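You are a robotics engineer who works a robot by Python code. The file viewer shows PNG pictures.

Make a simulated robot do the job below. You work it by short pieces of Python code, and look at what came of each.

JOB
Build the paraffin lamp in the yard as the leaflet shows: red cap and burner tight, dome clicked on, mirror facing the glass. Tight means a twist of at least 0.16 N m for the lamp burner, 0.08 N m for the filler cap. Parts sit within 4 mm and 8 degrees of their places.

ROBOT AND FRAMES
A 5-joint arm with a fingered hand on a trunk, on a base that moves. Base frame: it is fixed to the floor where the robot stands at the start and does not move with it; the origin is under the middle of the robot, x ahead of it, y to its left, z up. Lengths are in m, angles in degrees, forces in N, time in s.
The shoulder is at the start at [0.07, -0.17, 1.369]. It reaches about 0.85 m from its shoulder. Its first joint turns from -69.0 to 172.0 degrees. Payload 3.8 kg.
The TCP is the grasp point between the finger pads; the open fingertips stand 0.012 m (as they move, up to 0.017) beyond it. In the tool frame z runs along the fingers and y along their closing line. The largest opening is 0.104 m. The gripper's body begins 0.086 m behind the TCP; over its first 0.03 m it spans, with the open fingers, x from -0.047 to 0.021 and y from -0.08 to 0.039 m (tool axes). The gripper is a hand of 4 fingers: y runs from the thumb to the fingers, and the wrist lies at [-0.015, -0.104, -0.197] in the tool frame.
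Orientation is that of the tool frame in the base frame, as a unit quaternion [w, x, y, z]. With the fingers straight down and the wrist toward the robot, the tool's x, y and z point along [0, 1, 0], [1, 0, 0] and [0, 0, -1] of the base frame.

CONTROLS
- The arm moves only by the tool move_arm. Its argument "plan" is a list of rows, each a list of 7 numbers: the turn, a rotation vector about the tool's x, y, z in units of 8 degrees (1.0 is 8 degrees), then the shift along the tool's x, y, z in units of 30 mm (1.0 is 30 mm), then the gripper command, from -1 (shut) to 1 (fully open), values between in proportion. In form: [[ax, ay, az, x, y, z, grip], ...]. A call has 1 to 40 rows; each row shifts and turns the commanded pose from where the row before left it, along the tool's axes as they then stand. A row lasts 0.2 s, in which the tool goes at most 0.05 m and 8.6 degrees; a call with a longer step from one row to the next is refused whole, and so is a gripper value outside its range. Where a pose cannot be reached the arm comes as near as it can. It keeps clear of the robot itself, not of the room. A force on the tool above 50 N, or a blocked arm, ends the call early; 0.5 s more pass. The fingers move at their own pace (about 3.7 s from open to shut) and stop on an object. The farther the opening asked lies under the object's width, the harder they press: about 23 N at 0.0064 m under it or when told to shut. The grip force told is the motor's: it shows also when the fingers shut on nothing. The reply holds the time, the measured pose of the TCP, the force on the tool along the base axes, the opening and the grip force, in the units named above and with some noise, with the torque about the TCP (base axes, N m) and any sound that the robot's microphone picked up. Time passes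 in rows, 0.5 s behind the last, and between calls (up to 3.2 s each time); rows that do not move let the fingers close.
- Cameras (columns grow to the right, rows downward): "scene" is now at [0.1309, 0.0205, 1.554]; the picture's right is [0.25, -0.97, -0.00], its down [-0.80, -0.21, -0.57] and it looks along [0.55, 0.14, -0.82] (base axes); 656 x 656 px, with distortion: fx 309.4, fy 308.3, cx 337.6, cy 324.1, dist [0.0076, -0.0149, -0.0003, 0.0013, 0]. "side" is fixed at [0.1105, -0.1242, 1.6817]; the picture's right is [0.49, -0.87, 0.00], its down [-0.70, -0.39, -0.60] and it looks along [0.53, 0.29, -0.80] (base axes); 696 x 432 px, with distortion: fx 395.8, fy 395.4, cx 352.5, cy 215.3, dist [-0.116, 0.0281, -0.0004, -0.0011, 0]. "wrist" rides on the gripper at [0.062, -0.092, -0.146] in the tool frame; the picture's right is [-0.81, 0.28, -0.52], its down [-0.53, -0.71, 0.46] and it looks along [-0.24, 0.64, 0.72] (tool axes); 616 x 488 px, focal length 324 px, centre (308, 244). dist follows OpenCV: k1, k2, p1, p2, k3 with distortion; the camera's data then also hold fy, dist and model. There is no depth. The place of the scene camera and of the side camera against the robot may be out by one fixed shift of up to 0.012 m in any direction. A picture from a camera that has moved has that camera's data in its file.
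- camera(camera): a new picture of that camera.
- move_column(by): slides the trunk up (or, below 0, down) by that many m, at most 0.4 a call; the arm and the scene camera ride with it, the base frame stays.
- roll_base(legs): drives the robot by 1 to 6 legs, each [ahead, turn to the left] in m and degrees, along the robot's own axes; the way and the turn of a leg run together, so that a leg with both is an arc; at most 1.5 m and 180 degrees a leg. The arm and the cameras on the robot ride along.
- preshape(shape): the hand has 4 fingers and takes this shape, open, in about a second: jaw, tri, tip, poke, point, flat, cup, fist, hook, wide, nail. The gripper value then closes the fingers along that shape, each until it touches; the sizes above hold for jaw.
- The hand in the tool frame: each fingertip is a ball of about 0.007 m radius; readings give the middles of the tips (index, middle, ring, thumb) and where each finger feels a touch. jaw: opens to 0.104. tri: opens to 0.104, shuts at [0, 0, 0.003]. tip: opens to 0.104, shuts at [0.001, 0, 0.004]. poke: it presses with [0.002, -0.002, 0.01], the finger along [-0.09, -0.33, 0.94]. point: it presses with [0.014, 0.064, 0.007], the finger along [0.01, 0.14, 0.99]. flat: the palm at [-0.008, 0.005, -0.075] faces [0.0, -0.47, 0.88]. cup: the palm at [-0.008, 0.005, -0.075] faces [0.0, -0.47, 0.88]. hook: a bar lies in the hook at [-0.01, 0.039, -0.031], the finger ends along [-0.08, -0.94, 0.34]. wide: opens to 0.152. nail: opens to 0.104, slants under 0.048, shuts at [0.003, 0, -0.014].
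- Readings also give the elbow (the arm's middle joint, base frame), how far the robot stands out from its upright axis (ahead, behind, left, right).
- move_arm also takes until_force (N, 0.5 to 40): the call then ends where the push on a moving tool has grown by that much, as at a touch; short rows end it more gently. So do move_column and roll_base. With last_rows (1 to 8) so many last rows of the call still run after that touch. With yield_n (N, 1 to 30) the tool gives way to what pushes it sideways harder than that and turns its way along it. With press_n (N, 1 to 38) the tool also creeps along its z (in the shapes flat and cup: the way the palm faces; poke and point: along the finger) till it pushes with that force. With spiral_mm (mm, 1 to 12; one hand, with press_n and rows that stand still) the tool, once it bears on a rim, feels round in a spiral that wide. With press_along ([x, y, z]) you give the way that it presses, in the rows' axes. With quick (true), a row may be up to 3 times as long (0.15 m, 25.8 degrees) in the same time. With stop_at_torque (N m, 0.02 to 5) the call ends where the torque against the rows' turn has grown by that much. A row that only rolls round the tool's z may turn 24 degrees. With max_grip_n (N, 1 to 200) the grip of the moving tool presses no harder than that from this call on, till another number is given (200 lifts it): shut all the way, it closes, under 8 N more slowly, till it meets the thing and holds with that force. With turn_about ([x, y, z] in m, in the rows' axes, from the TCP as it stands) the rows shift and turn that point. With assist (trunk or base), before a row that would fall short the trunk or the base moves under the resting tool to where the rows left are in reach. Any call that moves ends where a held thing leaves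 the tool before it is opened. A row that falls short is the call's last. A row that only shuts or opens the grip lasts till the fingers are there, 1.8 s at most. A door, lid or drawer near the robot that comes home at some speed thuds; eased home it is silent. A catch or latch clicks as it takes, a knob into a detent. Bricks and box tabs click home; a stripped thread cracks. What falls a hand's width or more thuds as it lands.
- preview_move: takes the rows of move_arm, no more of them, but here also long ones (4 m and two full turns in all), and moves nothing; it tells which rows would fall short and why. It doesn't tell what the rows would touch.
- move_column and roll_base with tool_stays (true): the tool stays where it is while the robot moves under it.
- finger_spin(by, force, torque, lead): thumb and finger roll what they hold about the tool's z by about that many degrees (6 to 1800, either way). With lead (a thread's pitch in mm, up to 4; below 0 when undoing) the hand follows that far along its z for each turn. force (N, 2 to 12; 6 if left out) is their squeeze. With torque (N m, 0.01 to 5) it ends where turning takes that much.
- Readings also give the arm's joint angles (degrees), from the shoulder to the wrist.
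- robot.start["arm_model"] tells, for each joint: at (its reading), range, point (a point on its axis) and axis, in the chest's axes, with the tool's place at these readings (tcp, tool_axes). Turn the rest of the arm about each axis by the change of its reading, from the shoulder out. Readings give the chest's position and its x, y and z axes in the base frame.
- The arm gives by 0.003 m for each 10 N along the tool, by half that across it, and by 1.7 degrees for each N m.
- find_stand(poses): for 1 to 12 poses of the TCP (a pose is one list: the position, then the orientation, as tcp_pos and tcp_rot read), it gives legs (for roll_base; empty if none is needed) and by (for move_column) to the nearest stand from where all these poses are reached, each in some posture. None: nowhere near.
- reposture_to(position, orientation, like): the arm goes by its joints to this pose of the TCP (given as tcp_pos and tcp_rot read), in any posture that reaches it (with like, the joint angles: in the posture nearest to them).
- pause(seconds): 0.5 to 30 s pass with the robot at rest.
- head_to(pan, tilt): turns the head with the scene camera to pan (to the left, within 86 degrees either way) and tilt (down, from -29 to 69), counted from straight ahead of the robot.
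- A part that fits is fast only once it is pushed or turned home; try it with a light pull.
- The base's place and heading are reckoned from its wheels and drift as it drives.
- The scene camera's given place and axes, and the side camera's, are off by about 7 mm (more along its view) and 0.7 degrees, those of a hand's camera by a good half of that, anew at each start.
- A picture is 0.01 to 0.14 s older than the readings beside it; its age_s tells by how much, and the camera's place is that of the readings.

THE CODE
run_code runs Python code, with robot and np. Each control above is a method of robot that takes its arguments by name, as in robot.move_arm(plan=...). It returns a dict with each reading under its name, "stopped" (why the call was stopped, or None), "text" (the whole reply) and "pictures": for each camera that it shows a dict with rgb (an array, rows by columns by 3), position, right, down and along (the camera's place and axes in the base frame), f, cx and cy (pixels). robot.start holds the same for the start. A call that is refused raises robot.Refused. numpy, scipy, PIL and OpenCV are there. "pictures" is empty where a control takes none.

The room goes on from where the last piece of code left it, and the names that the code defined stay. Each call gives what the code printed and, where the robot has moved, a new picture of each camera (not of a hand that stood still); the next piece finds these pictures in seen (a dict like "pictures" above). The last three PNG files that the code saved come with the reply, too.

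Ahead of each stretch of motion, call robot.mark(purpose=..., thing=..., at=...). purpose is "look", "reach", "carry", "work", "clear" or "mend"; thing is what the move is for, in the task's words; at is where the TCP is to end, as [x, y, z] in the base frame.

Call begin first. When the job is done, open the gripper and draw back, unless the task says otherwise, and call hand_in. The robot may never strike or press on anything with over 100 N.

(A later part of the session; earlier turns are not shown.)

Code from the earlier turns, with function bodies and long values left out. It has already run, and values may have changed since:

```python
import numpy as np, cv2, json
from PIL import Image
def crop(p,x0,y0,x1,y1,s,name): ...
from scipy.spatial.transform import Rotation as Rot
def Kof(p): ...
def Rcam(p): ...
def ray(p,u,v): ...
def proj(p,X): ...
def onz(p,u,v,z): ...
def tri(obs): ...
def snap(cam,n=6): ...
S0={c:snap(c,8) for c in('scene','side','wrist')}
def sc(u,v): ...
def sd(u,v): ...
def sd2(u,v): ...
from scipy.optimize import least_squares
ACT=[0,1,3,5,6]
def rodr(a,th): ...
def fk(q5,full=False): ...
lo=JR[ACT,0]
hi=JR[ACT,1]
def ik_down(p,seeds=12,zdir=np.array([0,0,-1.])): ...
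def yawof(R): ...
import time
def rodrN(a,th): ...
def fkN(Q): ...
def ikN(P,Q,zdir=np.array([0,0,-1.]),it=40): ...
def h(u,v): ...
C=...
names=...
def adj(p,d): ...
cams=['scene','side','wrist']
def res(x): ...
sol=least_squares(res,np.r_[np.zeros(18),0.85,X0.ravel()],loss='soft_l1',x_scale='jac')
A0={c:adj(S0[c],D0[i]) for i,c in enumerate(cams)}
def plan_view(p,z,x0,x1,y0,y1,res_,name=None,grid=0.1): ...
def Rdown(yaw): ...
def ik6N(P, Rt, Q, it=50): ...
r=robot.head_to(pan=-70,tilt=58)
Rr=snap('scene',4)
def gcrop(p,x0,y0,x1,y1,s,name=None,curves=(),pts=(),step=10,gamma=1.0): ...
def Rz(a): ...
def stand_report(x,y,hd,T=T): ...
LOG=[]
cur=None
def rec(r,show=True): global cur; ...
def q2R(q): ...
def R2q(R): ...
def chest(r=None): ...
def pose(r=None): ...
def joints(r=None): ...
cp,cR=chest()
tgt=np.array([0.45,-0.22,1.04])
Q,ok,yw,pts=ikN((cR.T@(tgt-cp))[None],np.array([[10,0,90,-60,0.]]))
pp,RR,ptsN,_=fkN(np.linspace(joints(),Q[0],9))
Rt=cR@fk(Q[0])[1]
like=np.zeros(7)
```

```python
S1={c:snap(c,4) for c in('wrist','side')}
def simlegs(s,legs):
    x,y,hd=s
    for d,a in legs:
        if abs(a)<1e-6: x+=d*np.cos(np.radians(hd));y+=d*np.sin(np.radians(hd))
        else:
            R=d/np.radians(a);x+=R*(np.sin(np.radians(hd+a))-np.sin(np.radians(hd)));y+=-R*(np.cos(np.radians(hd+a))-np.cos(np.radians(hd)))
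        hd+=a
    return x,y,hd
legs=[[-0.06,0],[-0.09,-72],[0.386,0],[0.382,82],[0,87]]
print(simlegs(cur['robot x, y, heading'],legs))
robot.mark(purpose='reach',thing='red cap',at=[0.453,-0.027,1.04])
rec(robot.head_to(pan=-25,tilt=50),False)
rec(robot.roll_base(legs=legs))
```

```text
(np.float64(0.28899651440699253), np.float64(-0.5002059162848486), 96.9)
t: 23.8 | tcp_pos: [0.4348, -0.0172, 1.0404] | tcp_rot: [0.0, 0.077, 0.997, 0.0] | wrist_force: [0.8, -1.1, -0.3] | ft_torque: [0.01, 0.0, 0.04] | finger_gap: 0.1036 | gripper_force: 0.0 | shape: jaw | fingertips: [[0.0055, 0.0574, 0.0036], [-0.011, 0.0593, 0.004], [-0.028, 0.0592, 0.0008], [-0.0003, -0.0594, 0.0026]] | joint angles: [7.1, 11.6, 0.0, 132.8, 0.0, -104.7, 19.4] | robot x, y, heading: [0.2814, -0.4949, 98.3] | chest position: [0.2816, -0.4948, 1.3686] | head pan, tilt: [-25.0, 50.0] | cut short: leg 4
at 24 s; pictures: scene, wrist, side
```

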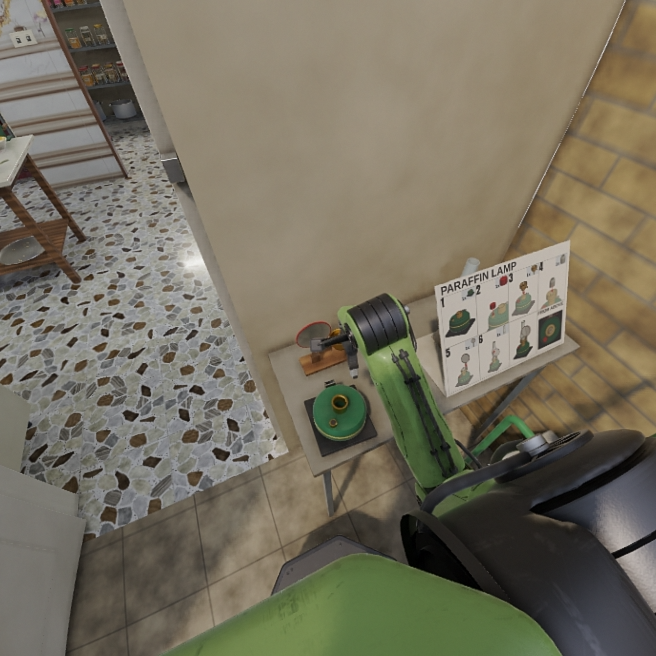

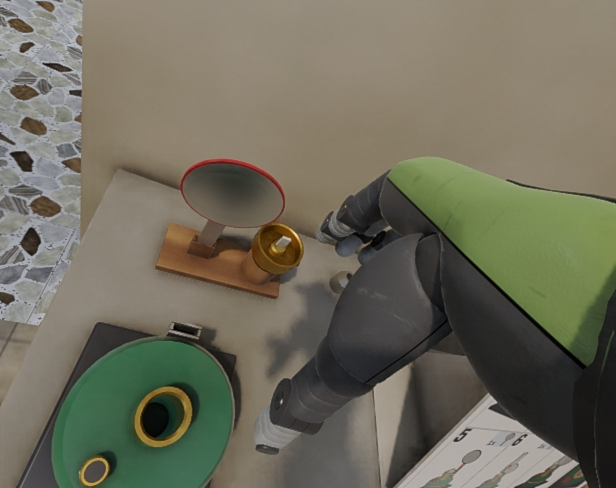

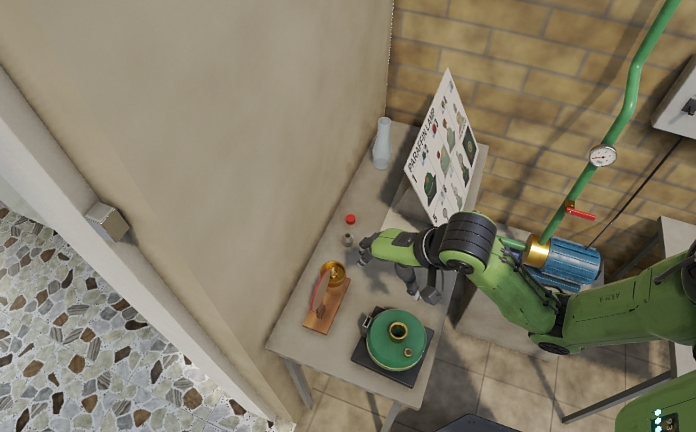

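```python
print(cur['stopped'],cur['text'][-200:])
S2={c:snap(c,6) for c in('wrist','side','scene')}
for c in S2: print(c,{k:v for k,v in S2[c].items() if k in('position','right','along')})
src=np.float32([[433.5,284],[570.5,240],[563,343],[446,396.5]])
H=cv2.getPerspectiveTransform(src,np.float32([[0,0],[1200,0],[1200,850],[0,850]]))
Image.fromarray(cv2.warpPerspective(S2['scene']['rgb'],H,(1200,850),flags=cv2.INTER_CUBIC)).save('a.png')
PT=dict(zip(names,sol.x[19:].reshape(-1,3)))
gcrop(S2['wrist'],20,140,380,488,3.5,'b.png',pts=list(PT.values()),step=20)
gcrop(S2['scene'],250,230,600,490,4,'c.png',pts=list(PT.values()),step=20);
```

```text
None .272, 0.309, 0.309]
chest position: [0.2816, -0.4948, 1.3686]
chest axes: [[-0.1449, 0.9894, 0.0001], [-0.9894, -0.1449, 0.0002], [0.0002, -0.0001, 1.0]]
head pan, tilt: [-25.0, 50.0]
cut short: leg 4
wrist {'position': array([ 0.3594, -0.0995,  1.1863]), 'right': array([0.843 , 0.1484, 0.5169]), 'along': array([ 0.3392,  0.5992, -0.7252])}
side {'position': array([ 0.1105, -0.1243,  1.6817]), 'right': array([ 0.4875, -0.8731,  0.    ]), 'along': array([ 0.5252,  0.2932, -0.7989])}
scene {'position': array([ 0.3014, -0.3587,  1.5618]), 'right': array([ 0.9582, -0.2861, -0.0002]), 'along': array([ 0.1836,  0.6155, -0.7664])}
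at 24 s; pictures: a.png, b.png, c.png
```

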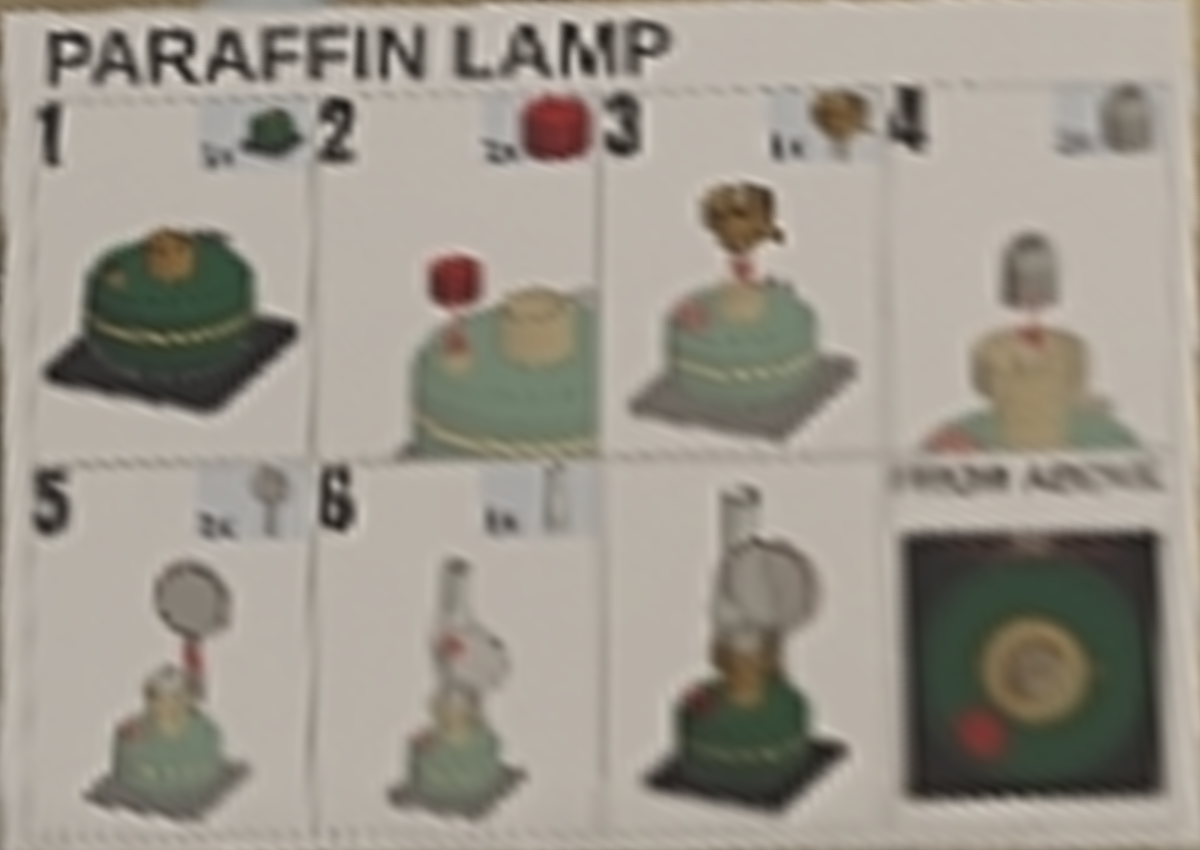

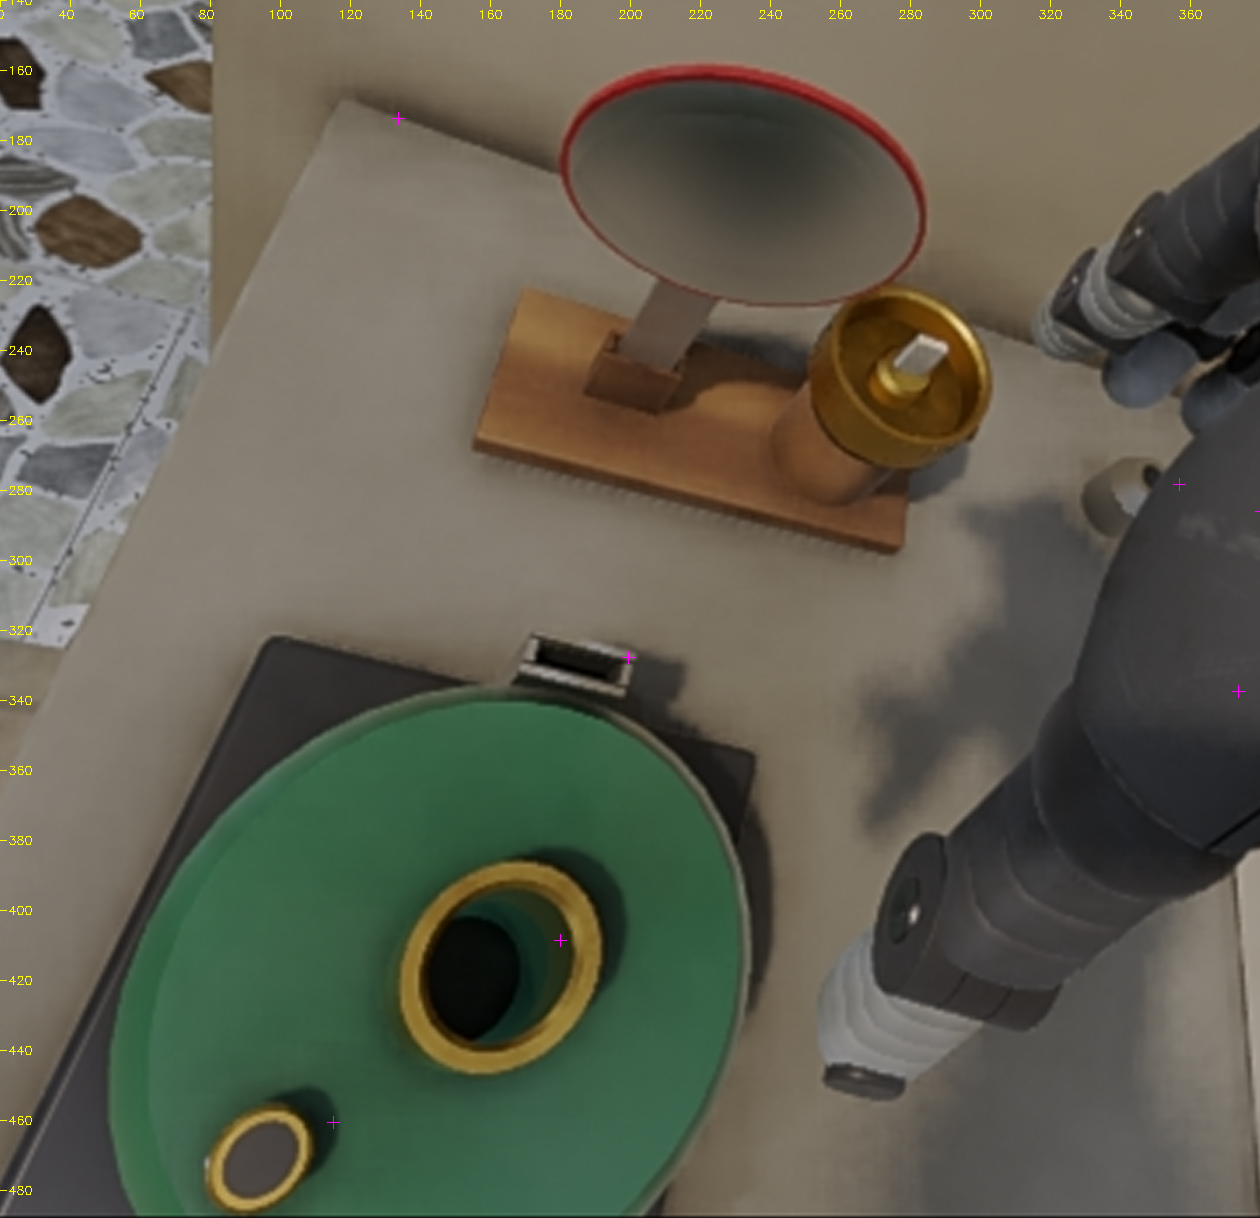

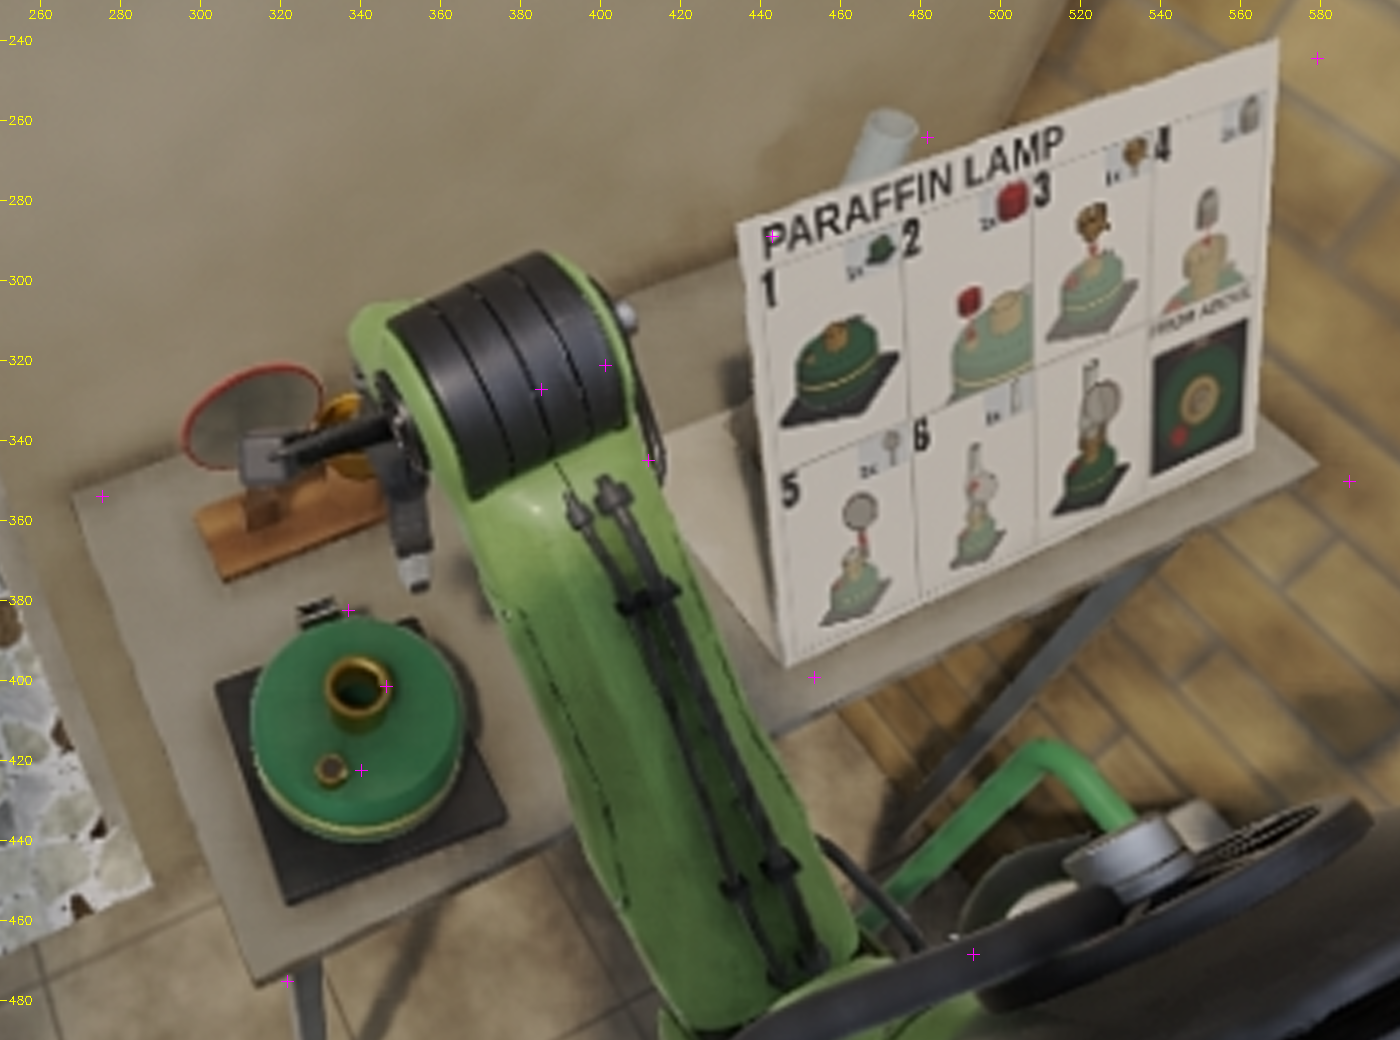

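```python
PICS={}   # name -> (picture, camera, stand)
def addpic(n,p,cam,st): PICS[n]=(p,cam,st)
for c in cams: addpic(c+'0',S0[c],c,0)
addpic('wrist1',S1['wrist'],'wrist',0);addpic('wrist2',S2['wrist'],'wrist',1);addpic('scene2',S2['scene'],'scene',1)
OBS={}  # point -> {pic:(u,v,sigma)}
def ob(n,pic,u,v,s=0.6): OBS.setdefault(n,{})[pic]=(u,v,s)
ZC={}
for n,(o,z) in zip(names,C):
    if n=='thumb': continue
    for c,uv in o.items(): ob(n,c+'0',*h(*uv),0.7)
    if z is not None: ZC[n]=z
for n,(u,v) in dict(tabNL=(342,98),plateNL=(268,636),plateFL=(756,753),slot=(574,665),neck=(501,967),fill=(259,1158),woodNL=(523,289),woodNR=(474,437),woodFR=(903,541),burner=(909,369),mirror=(743,186)).items(): ob(n,'wrist2',20+u/3.5,140+v/3.5,1 if n!='mirror' else 3)
for n,(u,v) in dict(tabNL=(72,493),tabNR=(256,982),tabFR=(1319,463),leafTL=(736,224),leafTR=(1279,38),leafBL=(786,668),neck=(357,686),fill=(330,770),slot=(316,611),glasstop=(891,126),woodNL=(193,511),woodNR=(223,579),plateNL=(215,684),plateNR=(287,902),plateFR=(508,818)).items(): ob(n,'scene2',250+u/4,230+v/4)
for n,(a,b) in dict(plateNR=[sc(611,1217),sd(712,931)],plateNL=[sc(354,1173),sd(405,795)],plateFR=[sc(620,998),sd(822,655)],plateFL=[sc(385,957),sd(533,530)]).items():
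    ob(n,'scene0',*a[1:]);ob(n,'side0',*b[1:])
ob('woodNL','scene0',314.2,412.6);ob('woodNL','side0',302,324.5);ob('woodNR','scene0',339,415.3);ob('woodNR','side0',326.2,333.5);ob('woodFR','side0',350.7,278.3)
ob('burner','scene0',332.8,356.7);ob('burner','side0',332.6,271.7);ob('mirror','scene0',330.3,376,1);ob('mirror','side0',319.5,290.3,1)
ob('fill','wrist1',28,437,1);ob('plateFR','wrist1',124.5,321.5,1);ob('leafBL','wrist1',144,160,1);ob('gauge','wrist1',377,16,1);ob('valve','wrist1',315,108,1);ob('t1','wrist1',207,328,1.5)
CIRC={}  # circle -> {pic: edge pixels}
EST=dict(mount={c:np.zeros(6) for c in cams},stand={},pic={},pt={},circ={},zt=0.812);REF=1
def campose(n,E=None):
    E=E or EST;p,cam,st=PICS[n];return corr(p,cam,st,E,E['pic'].get(n))
def corr(p,cam,st=None,E=None,extra=None):
    E=E or EST;st=(0 if cam=='side' else REF) if st is None else st
    d=E['mount'][cam]+(0 if extra is None else extra)
    if '_R' not in p: p['_R']=Rcam(p).T
    R=p['_R'];o=np.array(p['position'])+R@d[:3];R=R@cv2.Rodrigues(np.radians(d[3:]))[0]
    s=E['stand'].get(st)
    if s is not None and st!=REF:
        c0=np.array([0.4,0,0]);M=Rz(s[2]);o=M@(o-c0)+c0+[s[0],s[1],0];R=M@R
    q={k:v for k,v in p.items() if k!='_R'};q.update(position=o,right=R[:,0],down=R[:,1],along=R[:,2]);return q
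def undist(p,uv):
    K,D=Kof(p);return cv2.undistortPoints(np.array(uv,float).reshape(-1,1,2),K,D)[:,0,:]
COAX=[]
def bundle(show=True):
    pts=[n for n in OBS if len(OBS[n])>1];pics=list(PICS);sts=sorted({s for _,_,s in PICS.values()}-{REF});cs=list(CIRC)
    for n in pts:
        if n not in EST['pt']: EST['pt'][n]=tri([(campose(k),u,v) for k,(u,v,s) in OBS[n].items()])[0]
    x0=np.concatenate([EST['mount'][c] for c in cams]+[EST['stand'].get(s,np.zeros(3)) for s in sts]+[EST['pic'].get(k,np.zeros(6)) for k in pics]+[EST['pt'][n] for n in pts]+[EST['circ'][n] for n in cs]+[[EST['zt']]])
    def unpack(x):
        E=dict(mount={},stand={},pic={},pt={},circ={});i=0
        for grp,keys,m in(('mount',cams,6),('stand',sts,3),('pic',pics,6),('pt',pts,3),('circ',cs,4)):
            for k in keys: E[grp][k]=x[i:i+m];i+=m
        E['zt']=x[i];return E
    pre={}
    for k in pics:
        ns=[n for n in pts if k in OBS[n]];p=PICS[k][0]
        pre[k]=(ns,undist(p,[OBS[n][k][:2] for n in ns]) if ns else None,np.array([OBS[n][k][2] for n in ns]),[(n,undist(p,CIRC[n][k])) for n in cs if k in CIRC[n]])
    def f(x,rep=None):
        E=unpack(x);r=[]
        for k in pics:
            q=campose(k,E);R=np.array([q['right'],q['down'],q['along']]);o=q['position'];ns,un,sg,cl=pre[k]
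            if ns:
                Xc=(np.array([E['pt'][n] for n in ns])-o)@R.T;e=(Xc[:,:2]/Xc[:,2:]-un)*q['f'];r.append((e/sg[:,None]).ravel())
                if rep is not None: rep+=[(k,n,ee.round(1).tolist()) for n,ee,s in zip(ns,e,sg) if np.abs(ee).max()>2*s]
            for n,u2 in cl:
                c=E['circ'][n];d=np.c_[u2,np.ones(len(u2))]@R;X=o+d*((c[2]-o[2])/d[:,2:])
                v=X[:,:2]-c[:2];v/=np.linalg.norm(v,axis=1,keepdims=True)
                Y=np.c_[c[:2]+v*c[3],np.full(len(v),c[2])];Yc=(Y-o)@R.T;y=Yc[:,:2]/Yc[:,2:]
                Tc=(Y+1e-4*np.c_[-v[:,1],v[:,0],0*v[:,0]]-o)@R.T;t=Tc[:,:2]/Tc[:,2:]-y;t/=np.linalg.norm(t,axis=1,keepdims=True)
                e=((y-u2)[:,0]*t[:,1]-(y-u2)[:,1]*t[:,0])*q['f'];r.append(e/0.4*np.sqrt(min(1,6/len(e))))
                if rep is not None and np.sqrt((e**2).mean())>0.5: rep.append((k,n,round(float(np.sqrt((e**2).mean())),2)))
            r.append(E['pic'][k]/[.0003,.0003,.0003,.06,.06,.06])
        for c,s in zip(cams,[(.007,.6),(.008,.6),(.003,.35)]): r.append(E['mount'][c]/np.repeat(s,3))
        for s in sts: r.append(E['stand'][s]/[.02,.02,2])
        r.append([(E['pt'][n][2]-(E['zt'] if z=='T' else z))/.001 for n,z in ZC.items() if n in E['pt']])
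        r.append([(E['circ'][n][2]-E['zt'])/.0005 for n,z in ZC.items() if n in E['circ']])
        for a,b,idx in COAX:
            if a in E['circ'] and b in E['circ']: r.append((E['circ'][a][idx]-E['circ'][b][idx])/.0001)
        return np.concatenate(r)
    s=least_squares(f,x0,loss='soft_l1',f_scale=2,x_scale='jac',max_nfev=25);E=unpack(s.x)
    for g in('mount','stand','pic','pt','circ'): EST[g].update(E[g])
    EST['zt']=E['zt'];rep=[];f(s.x,rep)
    global SD
    SD=unpack(np.sqrt(np.diag(np.linalg.pinv(s.jac.T@s.jac,rcond=1e-16))))
    if show:
        print('cost',round(s.cost,1),'zt %.4f'%E['zt'],'stand',E['stand'],'\nmount',E['mount'],'\nbad',rep)
        for n in cs: print(' circ',n,E['circ'][n],(SD['circ'][n]*1000).round(1))
def showpts(ns):
    for n in ns.split(): print(' ',n,EST['pt'][n],(SD['pt'][n]*1000).round(1))
t=time.time();bundle();print(time.time()-t)
showpts('cap dome burner mirror neck fill slot glasstop leafTL leafTR leafBL tabNL tabNR tabFR plateNL plateNR plateFR plateFL woodNL woodNR woodFR')
```

```text
cost 119.1 zt 0.8266 stand {0: array([-0.0091, -0.0002,  0.2896])} 
mount {'scene': array([ 0.0071,  0.0037,  0.0002, -0.0579, -0.0597, -0.1083]), 'side': array([ 0.0045, -0.0026, -0.005 ,  0.0298,  0.2717,  0.2749]), 'wrist': array([ 0.0017, -0.0016, -0.0023,  0.0376, -0.0857, -0.1613])} 
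bad [('scene0', 'blkBR', [-3.5, -1.5]), ('scene0', 'leafTR', [0.7, -1.6]), ('side0', 'blkTL', [2.0, 0.1]), ('side0', 'blkBR', [2.4, -1.6]), ('side0', 't2', [-0.0, 2.9]), ('wrist0', 'blkBR', [3.6, -1.0]), ('scene2', 'tabFR', [0.3, 2.1])]
0.48250913619995117
  cap [0.6211 0.1642 0.8843] [15.1  7.5 21.5]
  dome [0.5627 0.1397 0.901 ] [12.2  6.3 19.1]
  burner [0.4585 0.1155 0.9066] [3.  3.4 5. ]
  mirror [0.3817 0.0979 0.9683] [3.1 3.6 5.8]
  neck [ 0.3993 -0.0733  0.9274] [2.3 2.4 4.8]
  fill [ 0.3747 -0.1084  0.9101] [2.1 2.2 4.4]
  slot [ 0.3946 -0.0061  0.9003] [2.4 2.7 4.9]
  glasstop [0.8711 0.1963 1.0029] [6.1 5.  5.5]
  leafTL [0.6485 0.0507 1.0965] [3.7 3.4 4. ]
  leafTR [1.0482 0.1016 1.1022] [7.8 5.  5. ]
  leafBL [ 0.6786 -0.0962  0.8313] [3.2 2.8 3.9]
  tabNL [0.2599 0.1752 0.8267] [2.9 3.4 4.5]
  tabNR [ 0.3088 -0.1761  0.8262] [2.4 2.3 4.6]
  tabFR [ 1.1301 -0.0633  0.8265] [6.4 4.6 4.6]
  plateNL [ 0.3266 -0.004   0.8376] [2.4 2.7 4.9]
  plateNR [ 0.3377 -0.1439  0.8399] [2.5 2.4 5.5]
  plateFR [ 0.4713 -0.1371  0.8412] [2.5 2.3 5.3]
  plateFL [0.4639 0.0059 0.8361] [3.2 2.9 7. ]
  woodNL [0.3406 0.1285 0.8364] [2.7 3.3 4.9]
  woodNR [0.3489 0.0702 0.8373] [2.5 3.  5. ]
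  woodFR [0.4961 0.093  0.8372] [ 4.8  5.2 10.6]
at 24 s; pictures: none, as the robot has not moved
```

```python
del OBS['blkBR'];del OBS['t2']['side0'];del OBS['blkTL']['side0']
bundle();showpts('cap dome neck fill tabNL tabFR')
for k in('scene0','side0'):
    print(k,'cap',onz(campose(k),*OBS['cap'][k][:2],EST['zt']+0.016),'dome',onz(campose(k),*OBS['dome'][k][:2],EST['zt']+0.036))
from scipy.interpolate import CubicSpline
GRIP=1.0
def g_of(gap): return float(np.clip(gap/0.104*2-1,-1,1))
def ikw(Pw,zdir=(0,0,-1.),r=None,dzc=0):
    cp,cR=chest(r);cp=cp+[0,0,dzc];q=joints(r);p,R=pose(r)
    off=cR.T@(p-chest(r)[0])-fk(q)[0]
    Pw=np.atleast_2d(Pw);zd=np.array(zdir,float);zd=zd/np.linalg.norm(zd,axis=-1,keepdims=True)
    Q,ok,yw,pts=ikN((Pw-cp)@cR-off,np.tile(q,(len(Pw),1)),zd@cR)
    return Q,ok,cR@fkN(Q)[1],pts@cR.T+cp
def smooth(way,rad=0.04):
    way=[np.array(w,float) for w in way];out=[way[0]]
    for a,b,c in zip(way[:-2],way[1:-1],way[2:]):
        d=min(rad,0.5*np.linalg.norm(b-a),0.5*np.linalg.norm(c-b));p0=b+(a-b)/np.linalg.norm(a-b)*d;p2=b+(c-b)/np.linalg.norm(c-b)*d
        out+=[(1-t)**2*p0+2*t*(1-t)*b+t*t*p2 for t in np.linspace(0,1,12)]
    return np.array(out+[way[-1]])
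def mkplan(way,step=0.03,grip=None,rad=0.04,zdir=(0,0,-1.),ease=True,n=None,verbose=True):
    p,R=pose();pl=smooth([p]+list(way),rad);s=np.r_[0,np.cumsum(np.linalg.norm(np.diff(pl,axis=0),axis=1))]
    n=n or max(1,int(np.ceil(s[-1]/step))+(2 if ease and s[-1]>step else 0))
    w=np.ones(n)
    if ease: w=np.minimum(1,np.minimum(np.arange(1,n+1),np.arange(n,0,-1))/3.)
    fr=np.cumsum(w)/w.sum();P=np.stack([np.interp(fr*s[-1],s,pl[:,i]) for i in range(3)],1)
    Z=R[:,2]+(np.array(zdir)-R[:,2])*np.minimum(1,fr*1.5)[:,None]
    Q,ok,Rs,pts=ikw(P,Z);assert ok.all(),('unreachable',P[~ok],Q[~ok])
    g1=GRIP if grip is None else grip;rows=[]
    for Pi,Ri in zip(P,Rs):
        rows.append([*(np.degrees(Rot.from_matrix(R.T@Ri).as_rotvec())/8),*(R.T@(Pi-p)/0.03),g1]);p,R=Pi,Ri
    if verbose: print('rows',n,'end q',Q[-1].round(0),'yaw %.1f'%yawof(R))
    return [[float(v) for v in r] for r in rows]
def go(way,step=0.03,grip=None,rad=0.04,zdir=(0,0,-1.),ease=True,n=None,still=0,**kw):
    global GRIP
    pl=mkplan(way,step,grip,rad,zdir,ease,n);GRIP=pl[-1][6];pl+=[[0,0,0,0,0,0,GRIP]]*still
    r=rec(robot.move_arm(plan=pl,**kw));p,R=pose()
    print('   stopped:',r['stopped'],'err mm',((p-way[-1])*1000).round(1),'z axis',R[:,2],'yaw %.1f'%yawof(R));return r
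T2=dict(cap=(0.655,0.178,.836),fill=(0.375,-0.108,.92),burn=(0.46,0.116,.90),neck=(0.399,-0.073,.95),dome=(0.585,0.15,.845),mirror=(0.383,0.10,.99),slot=(0.395,-0.006,1.03))
stand_report(*cur['robot x, y, heading'],T2)
pl=mkplan([[0.55,0.10,1.0],[0.635,0.15,0.93]],grip=g_of(0.046));print(robot.preview_move(plan=pl)['text'])
for dzc in(0,-0.03,-0.06):
    Q,ok,Rs,pts=ikw([[0.655,0.178,0.836],[0.655,0.178,0.9],[0.375,-0.108,0.95]],dzc=dzc);print(dzc,Q.round(0),ok,[round(yawof(R)) for R in Rs]);print(pts[0,2:])
```

```text
cost 24.7 zt 0.8245 stand {0: array([-0.0116,  0.003 ,  1.0341])} 
mount {'scene': array([ 0.0135,  0.0053,  0.0028,  0.1245, -0.366 , -0.1884]), 'side': array([ 0.0077, -0.0021, -0.0005,  0.1075,  0.4554,  0.234 ]), 'wrist': array([ 0.0022, -0.0011,  0.0007,  0.1308, -0.0264, -0.1482])} 
bad []
  cap [0.6499 0.1811 0.8404] [12.7  6.7 18.2]
  dome [0.5828 0.1517 0.8671] [10.6  5.7 16.7]
  neck [ 0.4008 -0.0725  0.9275] [2.3 2.2 4.5]
  fill [ 0.376  -0.1075  0.9116] [2.1 2.  4.1]
  tabNL [0.2606 0.175  0.8247] [2.8 3.3 4.2]
  tabFR [ 1.1345 -0.0527  0.8243] [5.9 4.2 4.3]
scene0 cap [0.6497 0.1809 0.8405] dome [0.5877 0.1533 0.8605]
side0 cap [0.65   0.1811 0.8405] dome [0.5864 0.1538 0.8605]
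stand 0.2814 -0.4949 98.3
  cap     chest xy [ 0.612 -0.467] chest z 0.95..1.38 yaw 43..57
  fill    chest xy [ 0.369 -0.148] chest z 1.31..1.62 yaw 99..100
  burn    chest xy [ 0.579 -0.265] chest z 1.12..1.56 yaw 74..85
  neck    chest xy [ 0.401 -0.177] chest z 1.30..1.65 yaw 92..96
  dome    chest xy [ 0.594 -0.394] chest z 1.02..1.44 yaw 51..67
  mirror  chest xy [ 0.574 -0.186] chest z 1.22..1.66 yaw 91..94
  slot    chest xy [ 0.467 -0.183] chest z 1.32..1.73 yaw 91..95
rows 12 end q [ 25.  27.  72. -71.  43.] yaw 49.9
every row is in reach
fingertips at the last pose, as now bent (base frame): [[0.668, 0.199, 0.926], [0.682, 0.189, 0.925], [0.695, 0.178, 0.929], [0.597, 0.105, 0.927]]
0 [[ 36.  24.  34. -41.  33.]
 [ 32.  26.  55. -59.  38.]
 [-16.  -2. 135. -82.  -2.]] [ True  True  True] [57, 52, 100]
[[ 0.5442 -0.175   1.1363]
 [ 0.6088  0.0823  1.0321]
 [ 0.6271  0.1099  0.9882]]
-0.03 [[ 33.  25.  46. -50.  36.]
 [ 32.  27.  60. -65.  40.]
 [-14.  -2. 140. -89.  -3.]] [ True  True  True] [54, 50, 100]
[[ 0.5518 -0.188   1.0978]
 [ 0.605   0.0842  1.0321]
 [ 0.6244  0.111   0.9882]]
-0.06 [[ 32.  26.  54. -58.  38.]
 [ 33.  28.  65. -71.  41.]
 [-10.  -2. 144. -97.  -3.]] [ True  True False] [52, 48, 100]
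[[ 0.558  -0.1935  1.0659]
 [ 0.6016  0.0861  1.0321]
 [ 0.6219  0.1122  0.9882]]
at 24 s; pictures: scene, wrist, side
```

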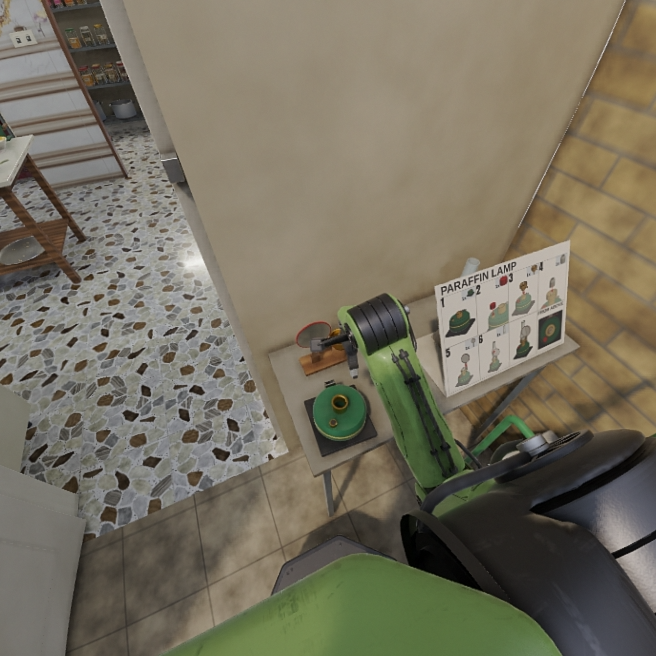

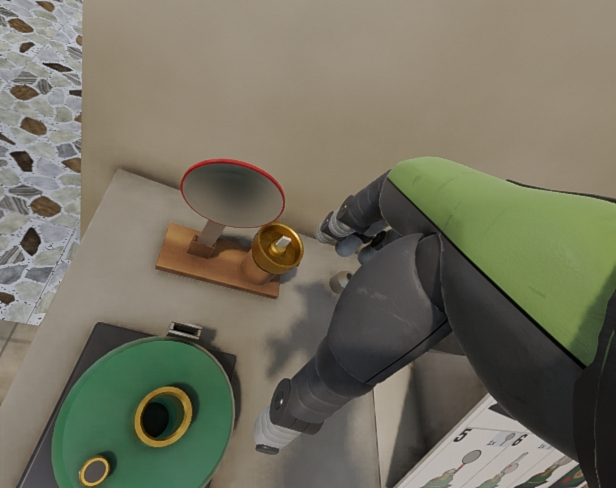

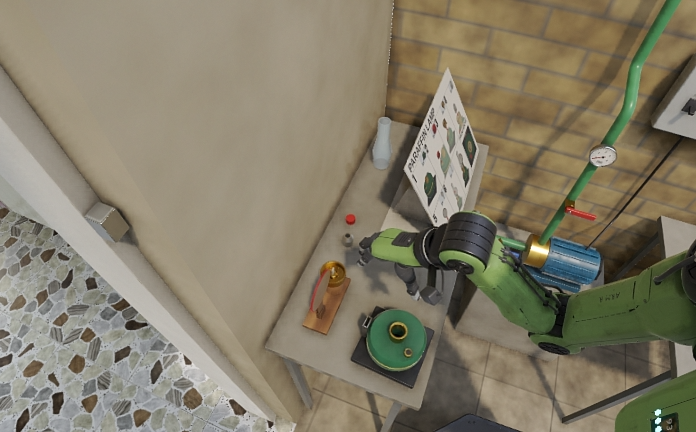

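```python
def circ(c,r,n=(0,0,1.),N=60):
    n=np.array(n,float)/np.linalg.norm(n);a=np.cross(n,[1,0,0.] if abs(n[0])<.9 else [0,1.,0]);a/=np.linalg.norm(a);b=np.cross(n,a)
    t=np.linspace(0,2*np.pi,N,endpoint=False);return np.array(c)+r*(np.cos(t)[:,None]*a+np.sin(t)[:,None]*b)
cp,cR=chest();p_,R_,pts,axs=fkN(joints()[None]);W=cR@pts[0,3]+cp;E_=cR@pts[0,2]+cp;ax=cR@axs[0,3];print(W,E_,ax,cur['elbow'])
cv_=[circ(W+ax*0.035,0.04,ax),circ(W-ax*0.035,0.04,ax),np.linspace(W,E_,40)]
mk=[W+ax*0.05,W+ax*0.06,W-ax*0.05,E_]
gcrop(campose('scene2'),290,270,480,490,5,'a.png',cv_,mk,20)
gcrop(corr(S2['side'],'side'),340,190,620,380,4,'b.png',cv_,mk+[pose()[0]+pose()[1]@np.array(f) for f in cur['fingertips']],20)
showpts('leafTL leafBL leafTR leafbaseNL')
def segd(P,a,b):
    t=np.clip((P-a)@(b-a)/((b-a)@(b-a)),0,1);return np.linalg.norm(P-a-t[:,None]*(b-a),axis=1)
def leafpts():
    TL,BL,TR=EST['pt']['leafTL'],EST['pt']['leafBL'],EST['pt']['leafTR']
    return np.array([TL+a*(TR-TL)+b*(BL-TL) for a in np.linspace(0,1,40) for b in np.linspace(0,1,30)])
LP=leafpts()
def evalstand(x,y,hd,cz,Ps,seed=[20,20,70,-60,30.]):
    cR=Rz(hd);cp=np.array([x,y,cz]);Ps=np.array(Ps)
    Q,ok,yw,pts=ikN((Ps-cp)@cR,np.tile(np.array(seed),(len(Ps),1)));pw=pts@cR.T+cp
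    return ok,yw+hd,np.array([segd(LP,p[2],p[3]).min() for p in pw]),Q
capP=[[0.65,0.181,z] for z in(0.832,0.86,0.90)]
for hd in(98,110,120,130,140):
    for cz in(1.37,1.32,1.25,1.18):
        ok,yw,d,Q=evalstand(0.2816,-0.4948,hd,cz,capP);print(hd,cz,ok,yw.round(0),d.round(3),Q[0].round(0))
```

```text
[ 0.4324 -0.1229  1.2366] [ 0.4962 -0.3213  1.0422] [0.9728 0.1173 0.1996] [0.4971, -0.3238, 1.0428]
  leafTL [0.6537 0.0558 1.0903] [3.6 3.2 3.9]
  leafBL [ 0.6801 -0.0915  0.8302] [3.1 2.6 3.7]
  leafTR [1.067  0.1155 1.0892] [7.1 4.8 4.6]
  leafbaseNL [0.649 0.095 0.831] [11.5  4.7 16.8]
98 1.37 [ True  True  True] [58. 56. 53.] [0.062 0.059 0.06 ] [ 39.  23.  30. -38.  30.]
98 1.32 [ True  True  True] [54. 52. 50.] [0.067 0.064 0.063] [ 34.  25.  49. -54.  35.]
98 1.25 [ True  True  True] [50. 48. 47.] [0.072 0.07  0.067] [ 33.  27.  63. -69.  39.]
98 1.18 [ True  True  True] [47. 46. 45.] [0.077 0.074 0.069] [ 36.  28.  72. -82.  40.]
110 1.37 [ True  True  True] [43. 39. 33.] [0.082 0.082 0.086] [ 26.  34.  41. -49.  56.]
110 1.32 [ True  True  True] [36. 32. 26.] [0.089 0.089 0.09 ] [ 24.  36.  54. -65.  63.]
110 1.25 [ True  True  True] [26. 23. 20.] [0.095 0.094 0.092] [ 26.  39.  64. -82.  69.]
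110 1.18 [ True  True  True] [20. 19. 18.] [0.098 0.096 0.093] [ 31.  41.  71. -95.  70.]
120 1.37 [ True  True  True] [20. 11. -1.] [0.11  0.113 0.122] [ 23.  41.  36. -60.  83.]
120 1.32 [ True  True  True] [  4.  -3. -12.] [0.119 0.119 0.121] [ 27.  42.  41. -77.  93.]
120 1.25 [ True  True  True] [-12. -16. -20.] [0.124 0.12  0.115] [ 33.  45.  44. -95. 101.]
120 1.18 [ True  True False] [-20. -20. -18.] [0.123 0.118 0.111] [  38.   48.   49. -107.  102.]
130 1.37 [ True  True  True] [  4.  -7. -19.] [0.14  0.147 0.159] [ 34.  47.   4. -53.  94.]
130 1.32 [ True  True False] [-14. -22.  -0.] [0.15  0.151 0.202] [ 40.  49.   7. -69. 104.]
130 1.25 [False False False] [-1. -1. -0.] [0.194 0.195 0.195] [  11.   46.   73. -112.  109.]
130 1.18 [False False False] [-0. -1. -0.] [0.184 0.185 0.187] [  19.   49.   78. -112.  110.]
140 1.37 [False False False] [85. 19. 27.] [0.01  0.244 0.248] [-42.  62.  49.   3. 103.]
140 1.32 [False False False] [23. 29. 16.] [0.234 0.235 0.278] [  -7.   46.   86. -106.  110.]
140 1.25 [False False False] [ 74. 101.  67.] [0.187 0.18  0.255] [-20.  56. 121. -81.  99.]
140 1.18 [False False False] [68. 51. 63.] [0.247 0.364 0.357] [  5.  40. 139. -95. 100.]
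at 24 s; pictures: a.png, b.png
```

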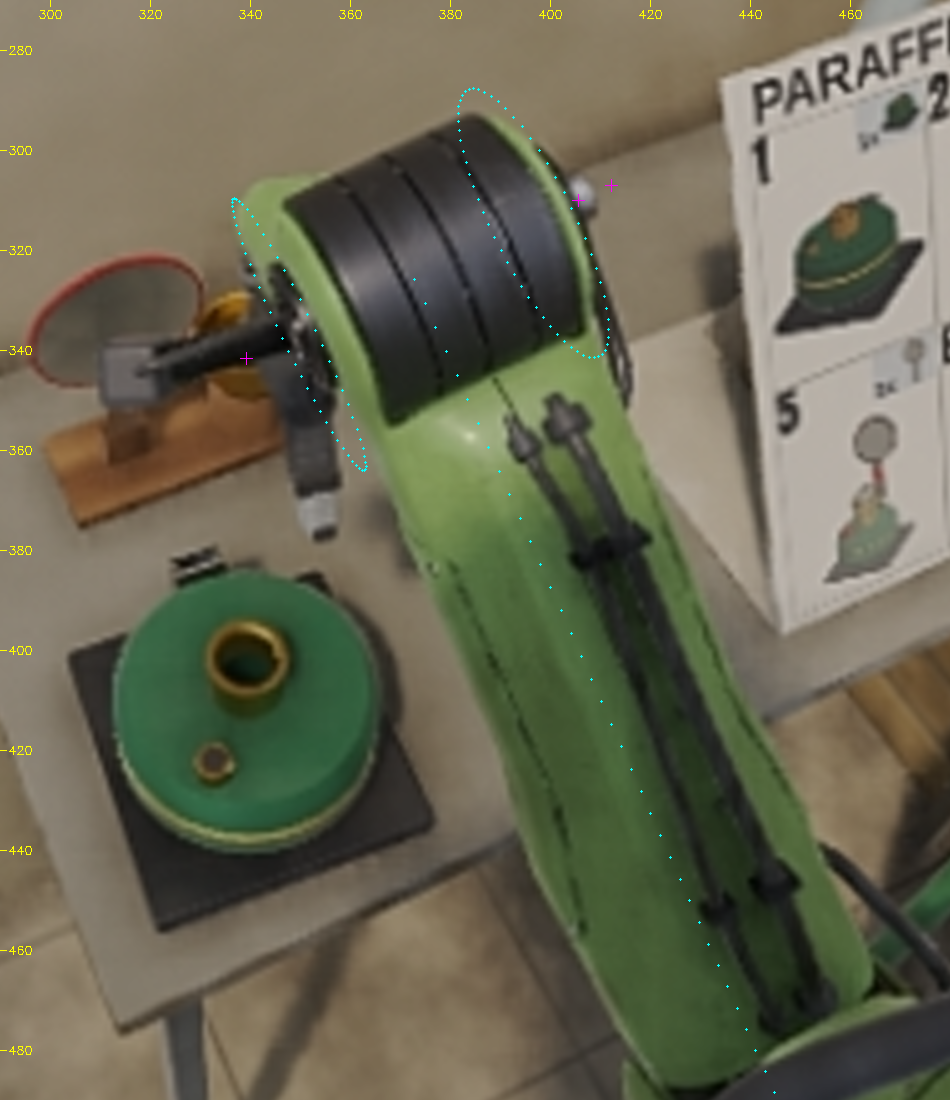

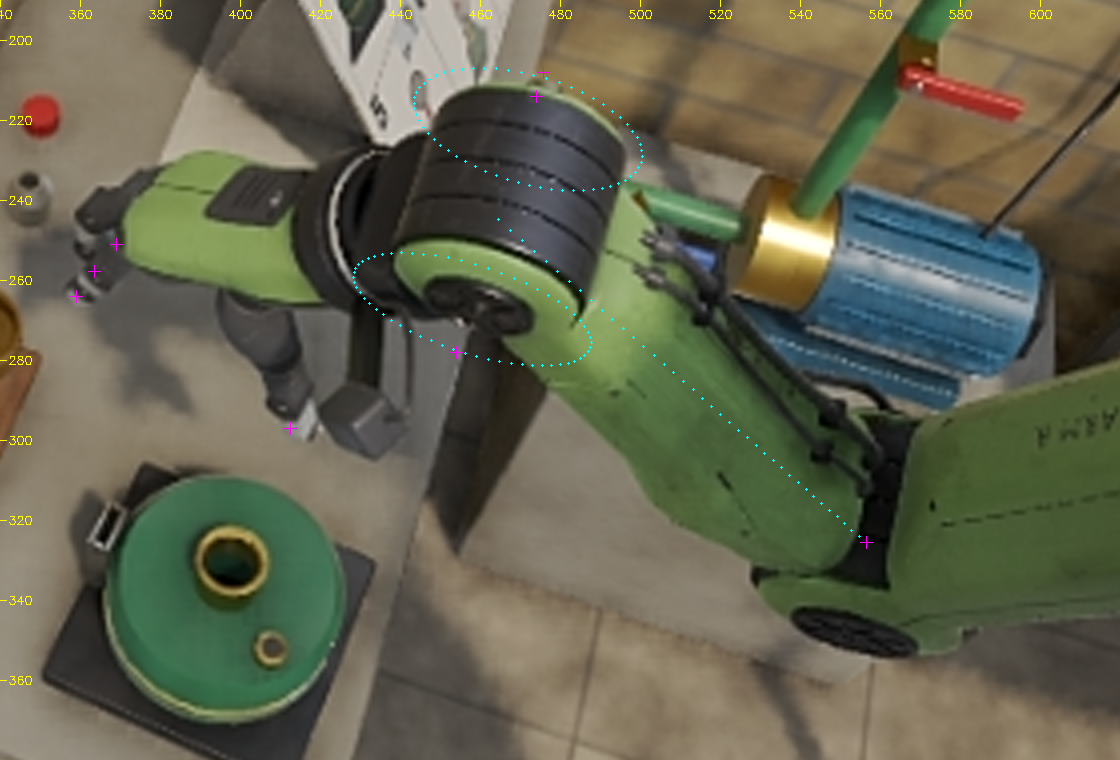

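```python
robot.mark(purpose='reach',thing='red cap',at=[0.65,0.181,0.836])
rec(robot.roll_base(legs=[[0,7]]))
rec(robot.preshape(shape='tip'))
S3={c:snap(c,5) for c in('wrist','scene')}
go([[0.50,0.075,1.0]],grip=g_of(0.046),step=0.025)
S4={c:snap(c,5) for c in('wrist','scene','side')}
gcrop(S3['wrist'],20,140,400,488,3.2,'a.png',step=20);gcrop(S4['wrist'],0,100,420,488,3,'b.png',step=20);gcrop(S4['scene'],280,230,630,490,4,'c.png',step=20);
```

```text
t: 24.9 | tcp_pos: [0.3755, -0.0003, 1.0406] | tcp_rot: [0.0, 0.015, 1.0, 0.0] | wrist_force: [0.2, -0.7, 0.7] | ft_torque: [0.0, 0.04, 0.05] | finger_gap: 0.1036 | gripper_force: 0.1 | shape: jaw | fingertips: [[0.0055, 0.0574, 0.0036], [-0.011, 0.0593, 0.004], [-0.028, 0.0592, 0.0008], [-0.0003, -0.0594, 0.0026]] | joint angles: [7.1, 11.6, 0.0, 132.8, 0.0, -104.7, 19.3] | robot x, y, heading: [0.2846, -0.4966, 105.3] | chest position: [0.2837, -0.4937, 1.3687] | head pan, tilt: [-25.0, 50.0]
t: 25.8 | tcp_pos: [0.375, -0.0004, 1.0405] | tcp_rot: [0.0, 0.016, 1.0, 0.0] | wrist_force: [0.0, -0.8, 0.9] | ft_torque: [0.0, 0.0, 0.03] | finger_gap: 0.1032 | gripper_force: 0.1 | shape: tip | fingertips: [[0.0008, 0.0581, 0.0027], [-0.0092, -0.0036, -0.0423], [-0.0249, -0.0077, -0.0507], [-0.0003, -0.0594, 0.0026]] | joint angles: [7.1, 11.6, 0.0, 132.8, 0.0, -104.6, 19.3] | robot x, y, heading: [0.2847, -0.4967, 105.2] | chest position: [0.2819, -0.4945, 1.3693] | head pan, tilt: [-25.0, 50.0]
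rows 9 end q [ 10.  28. 112. -98.  50.] yaw 56.5
t: 28.1 | tcp_pos: [0.4988, 0.0752, 0.9992] | tcp_rot: [0.001, 0.29, 0.957, -0.002] | wrist_force: [-0.3, 0.3, 0.2] | ft_torque: [-0.01, 0.0, -0.01] | finger_gap: 0.045 | gripper_force: 0.0 | shape: tip | fingertips: [[0.0003, 0.0301, 0.0047], [-0.009, -0.004, -0.0472], [-0.0247, -0.0073, -0.0553], [-0.0002, -0.0308, 0.0025]] | joint angles: [10.5, 27.8, 0.0, 111.8, 0.0, -97.9, 49.7] | joints allow a turn about the tool's z of: [0.0, 0.0] | robot x, y, heading: [0.2847, -0.4967, 105.3] | chest position: [0.282, -0.4944, 1.3693] | head pan, tilt: [-25.0, 50.0]
   stopped: None err mm [-1.2  0.2 -0.8] z axis [ 0.0008 -0.0044 -1.    ] yaw 56.3
at 28 s; pictures: scene, wrist, side, a.png, b.png, c.png
```

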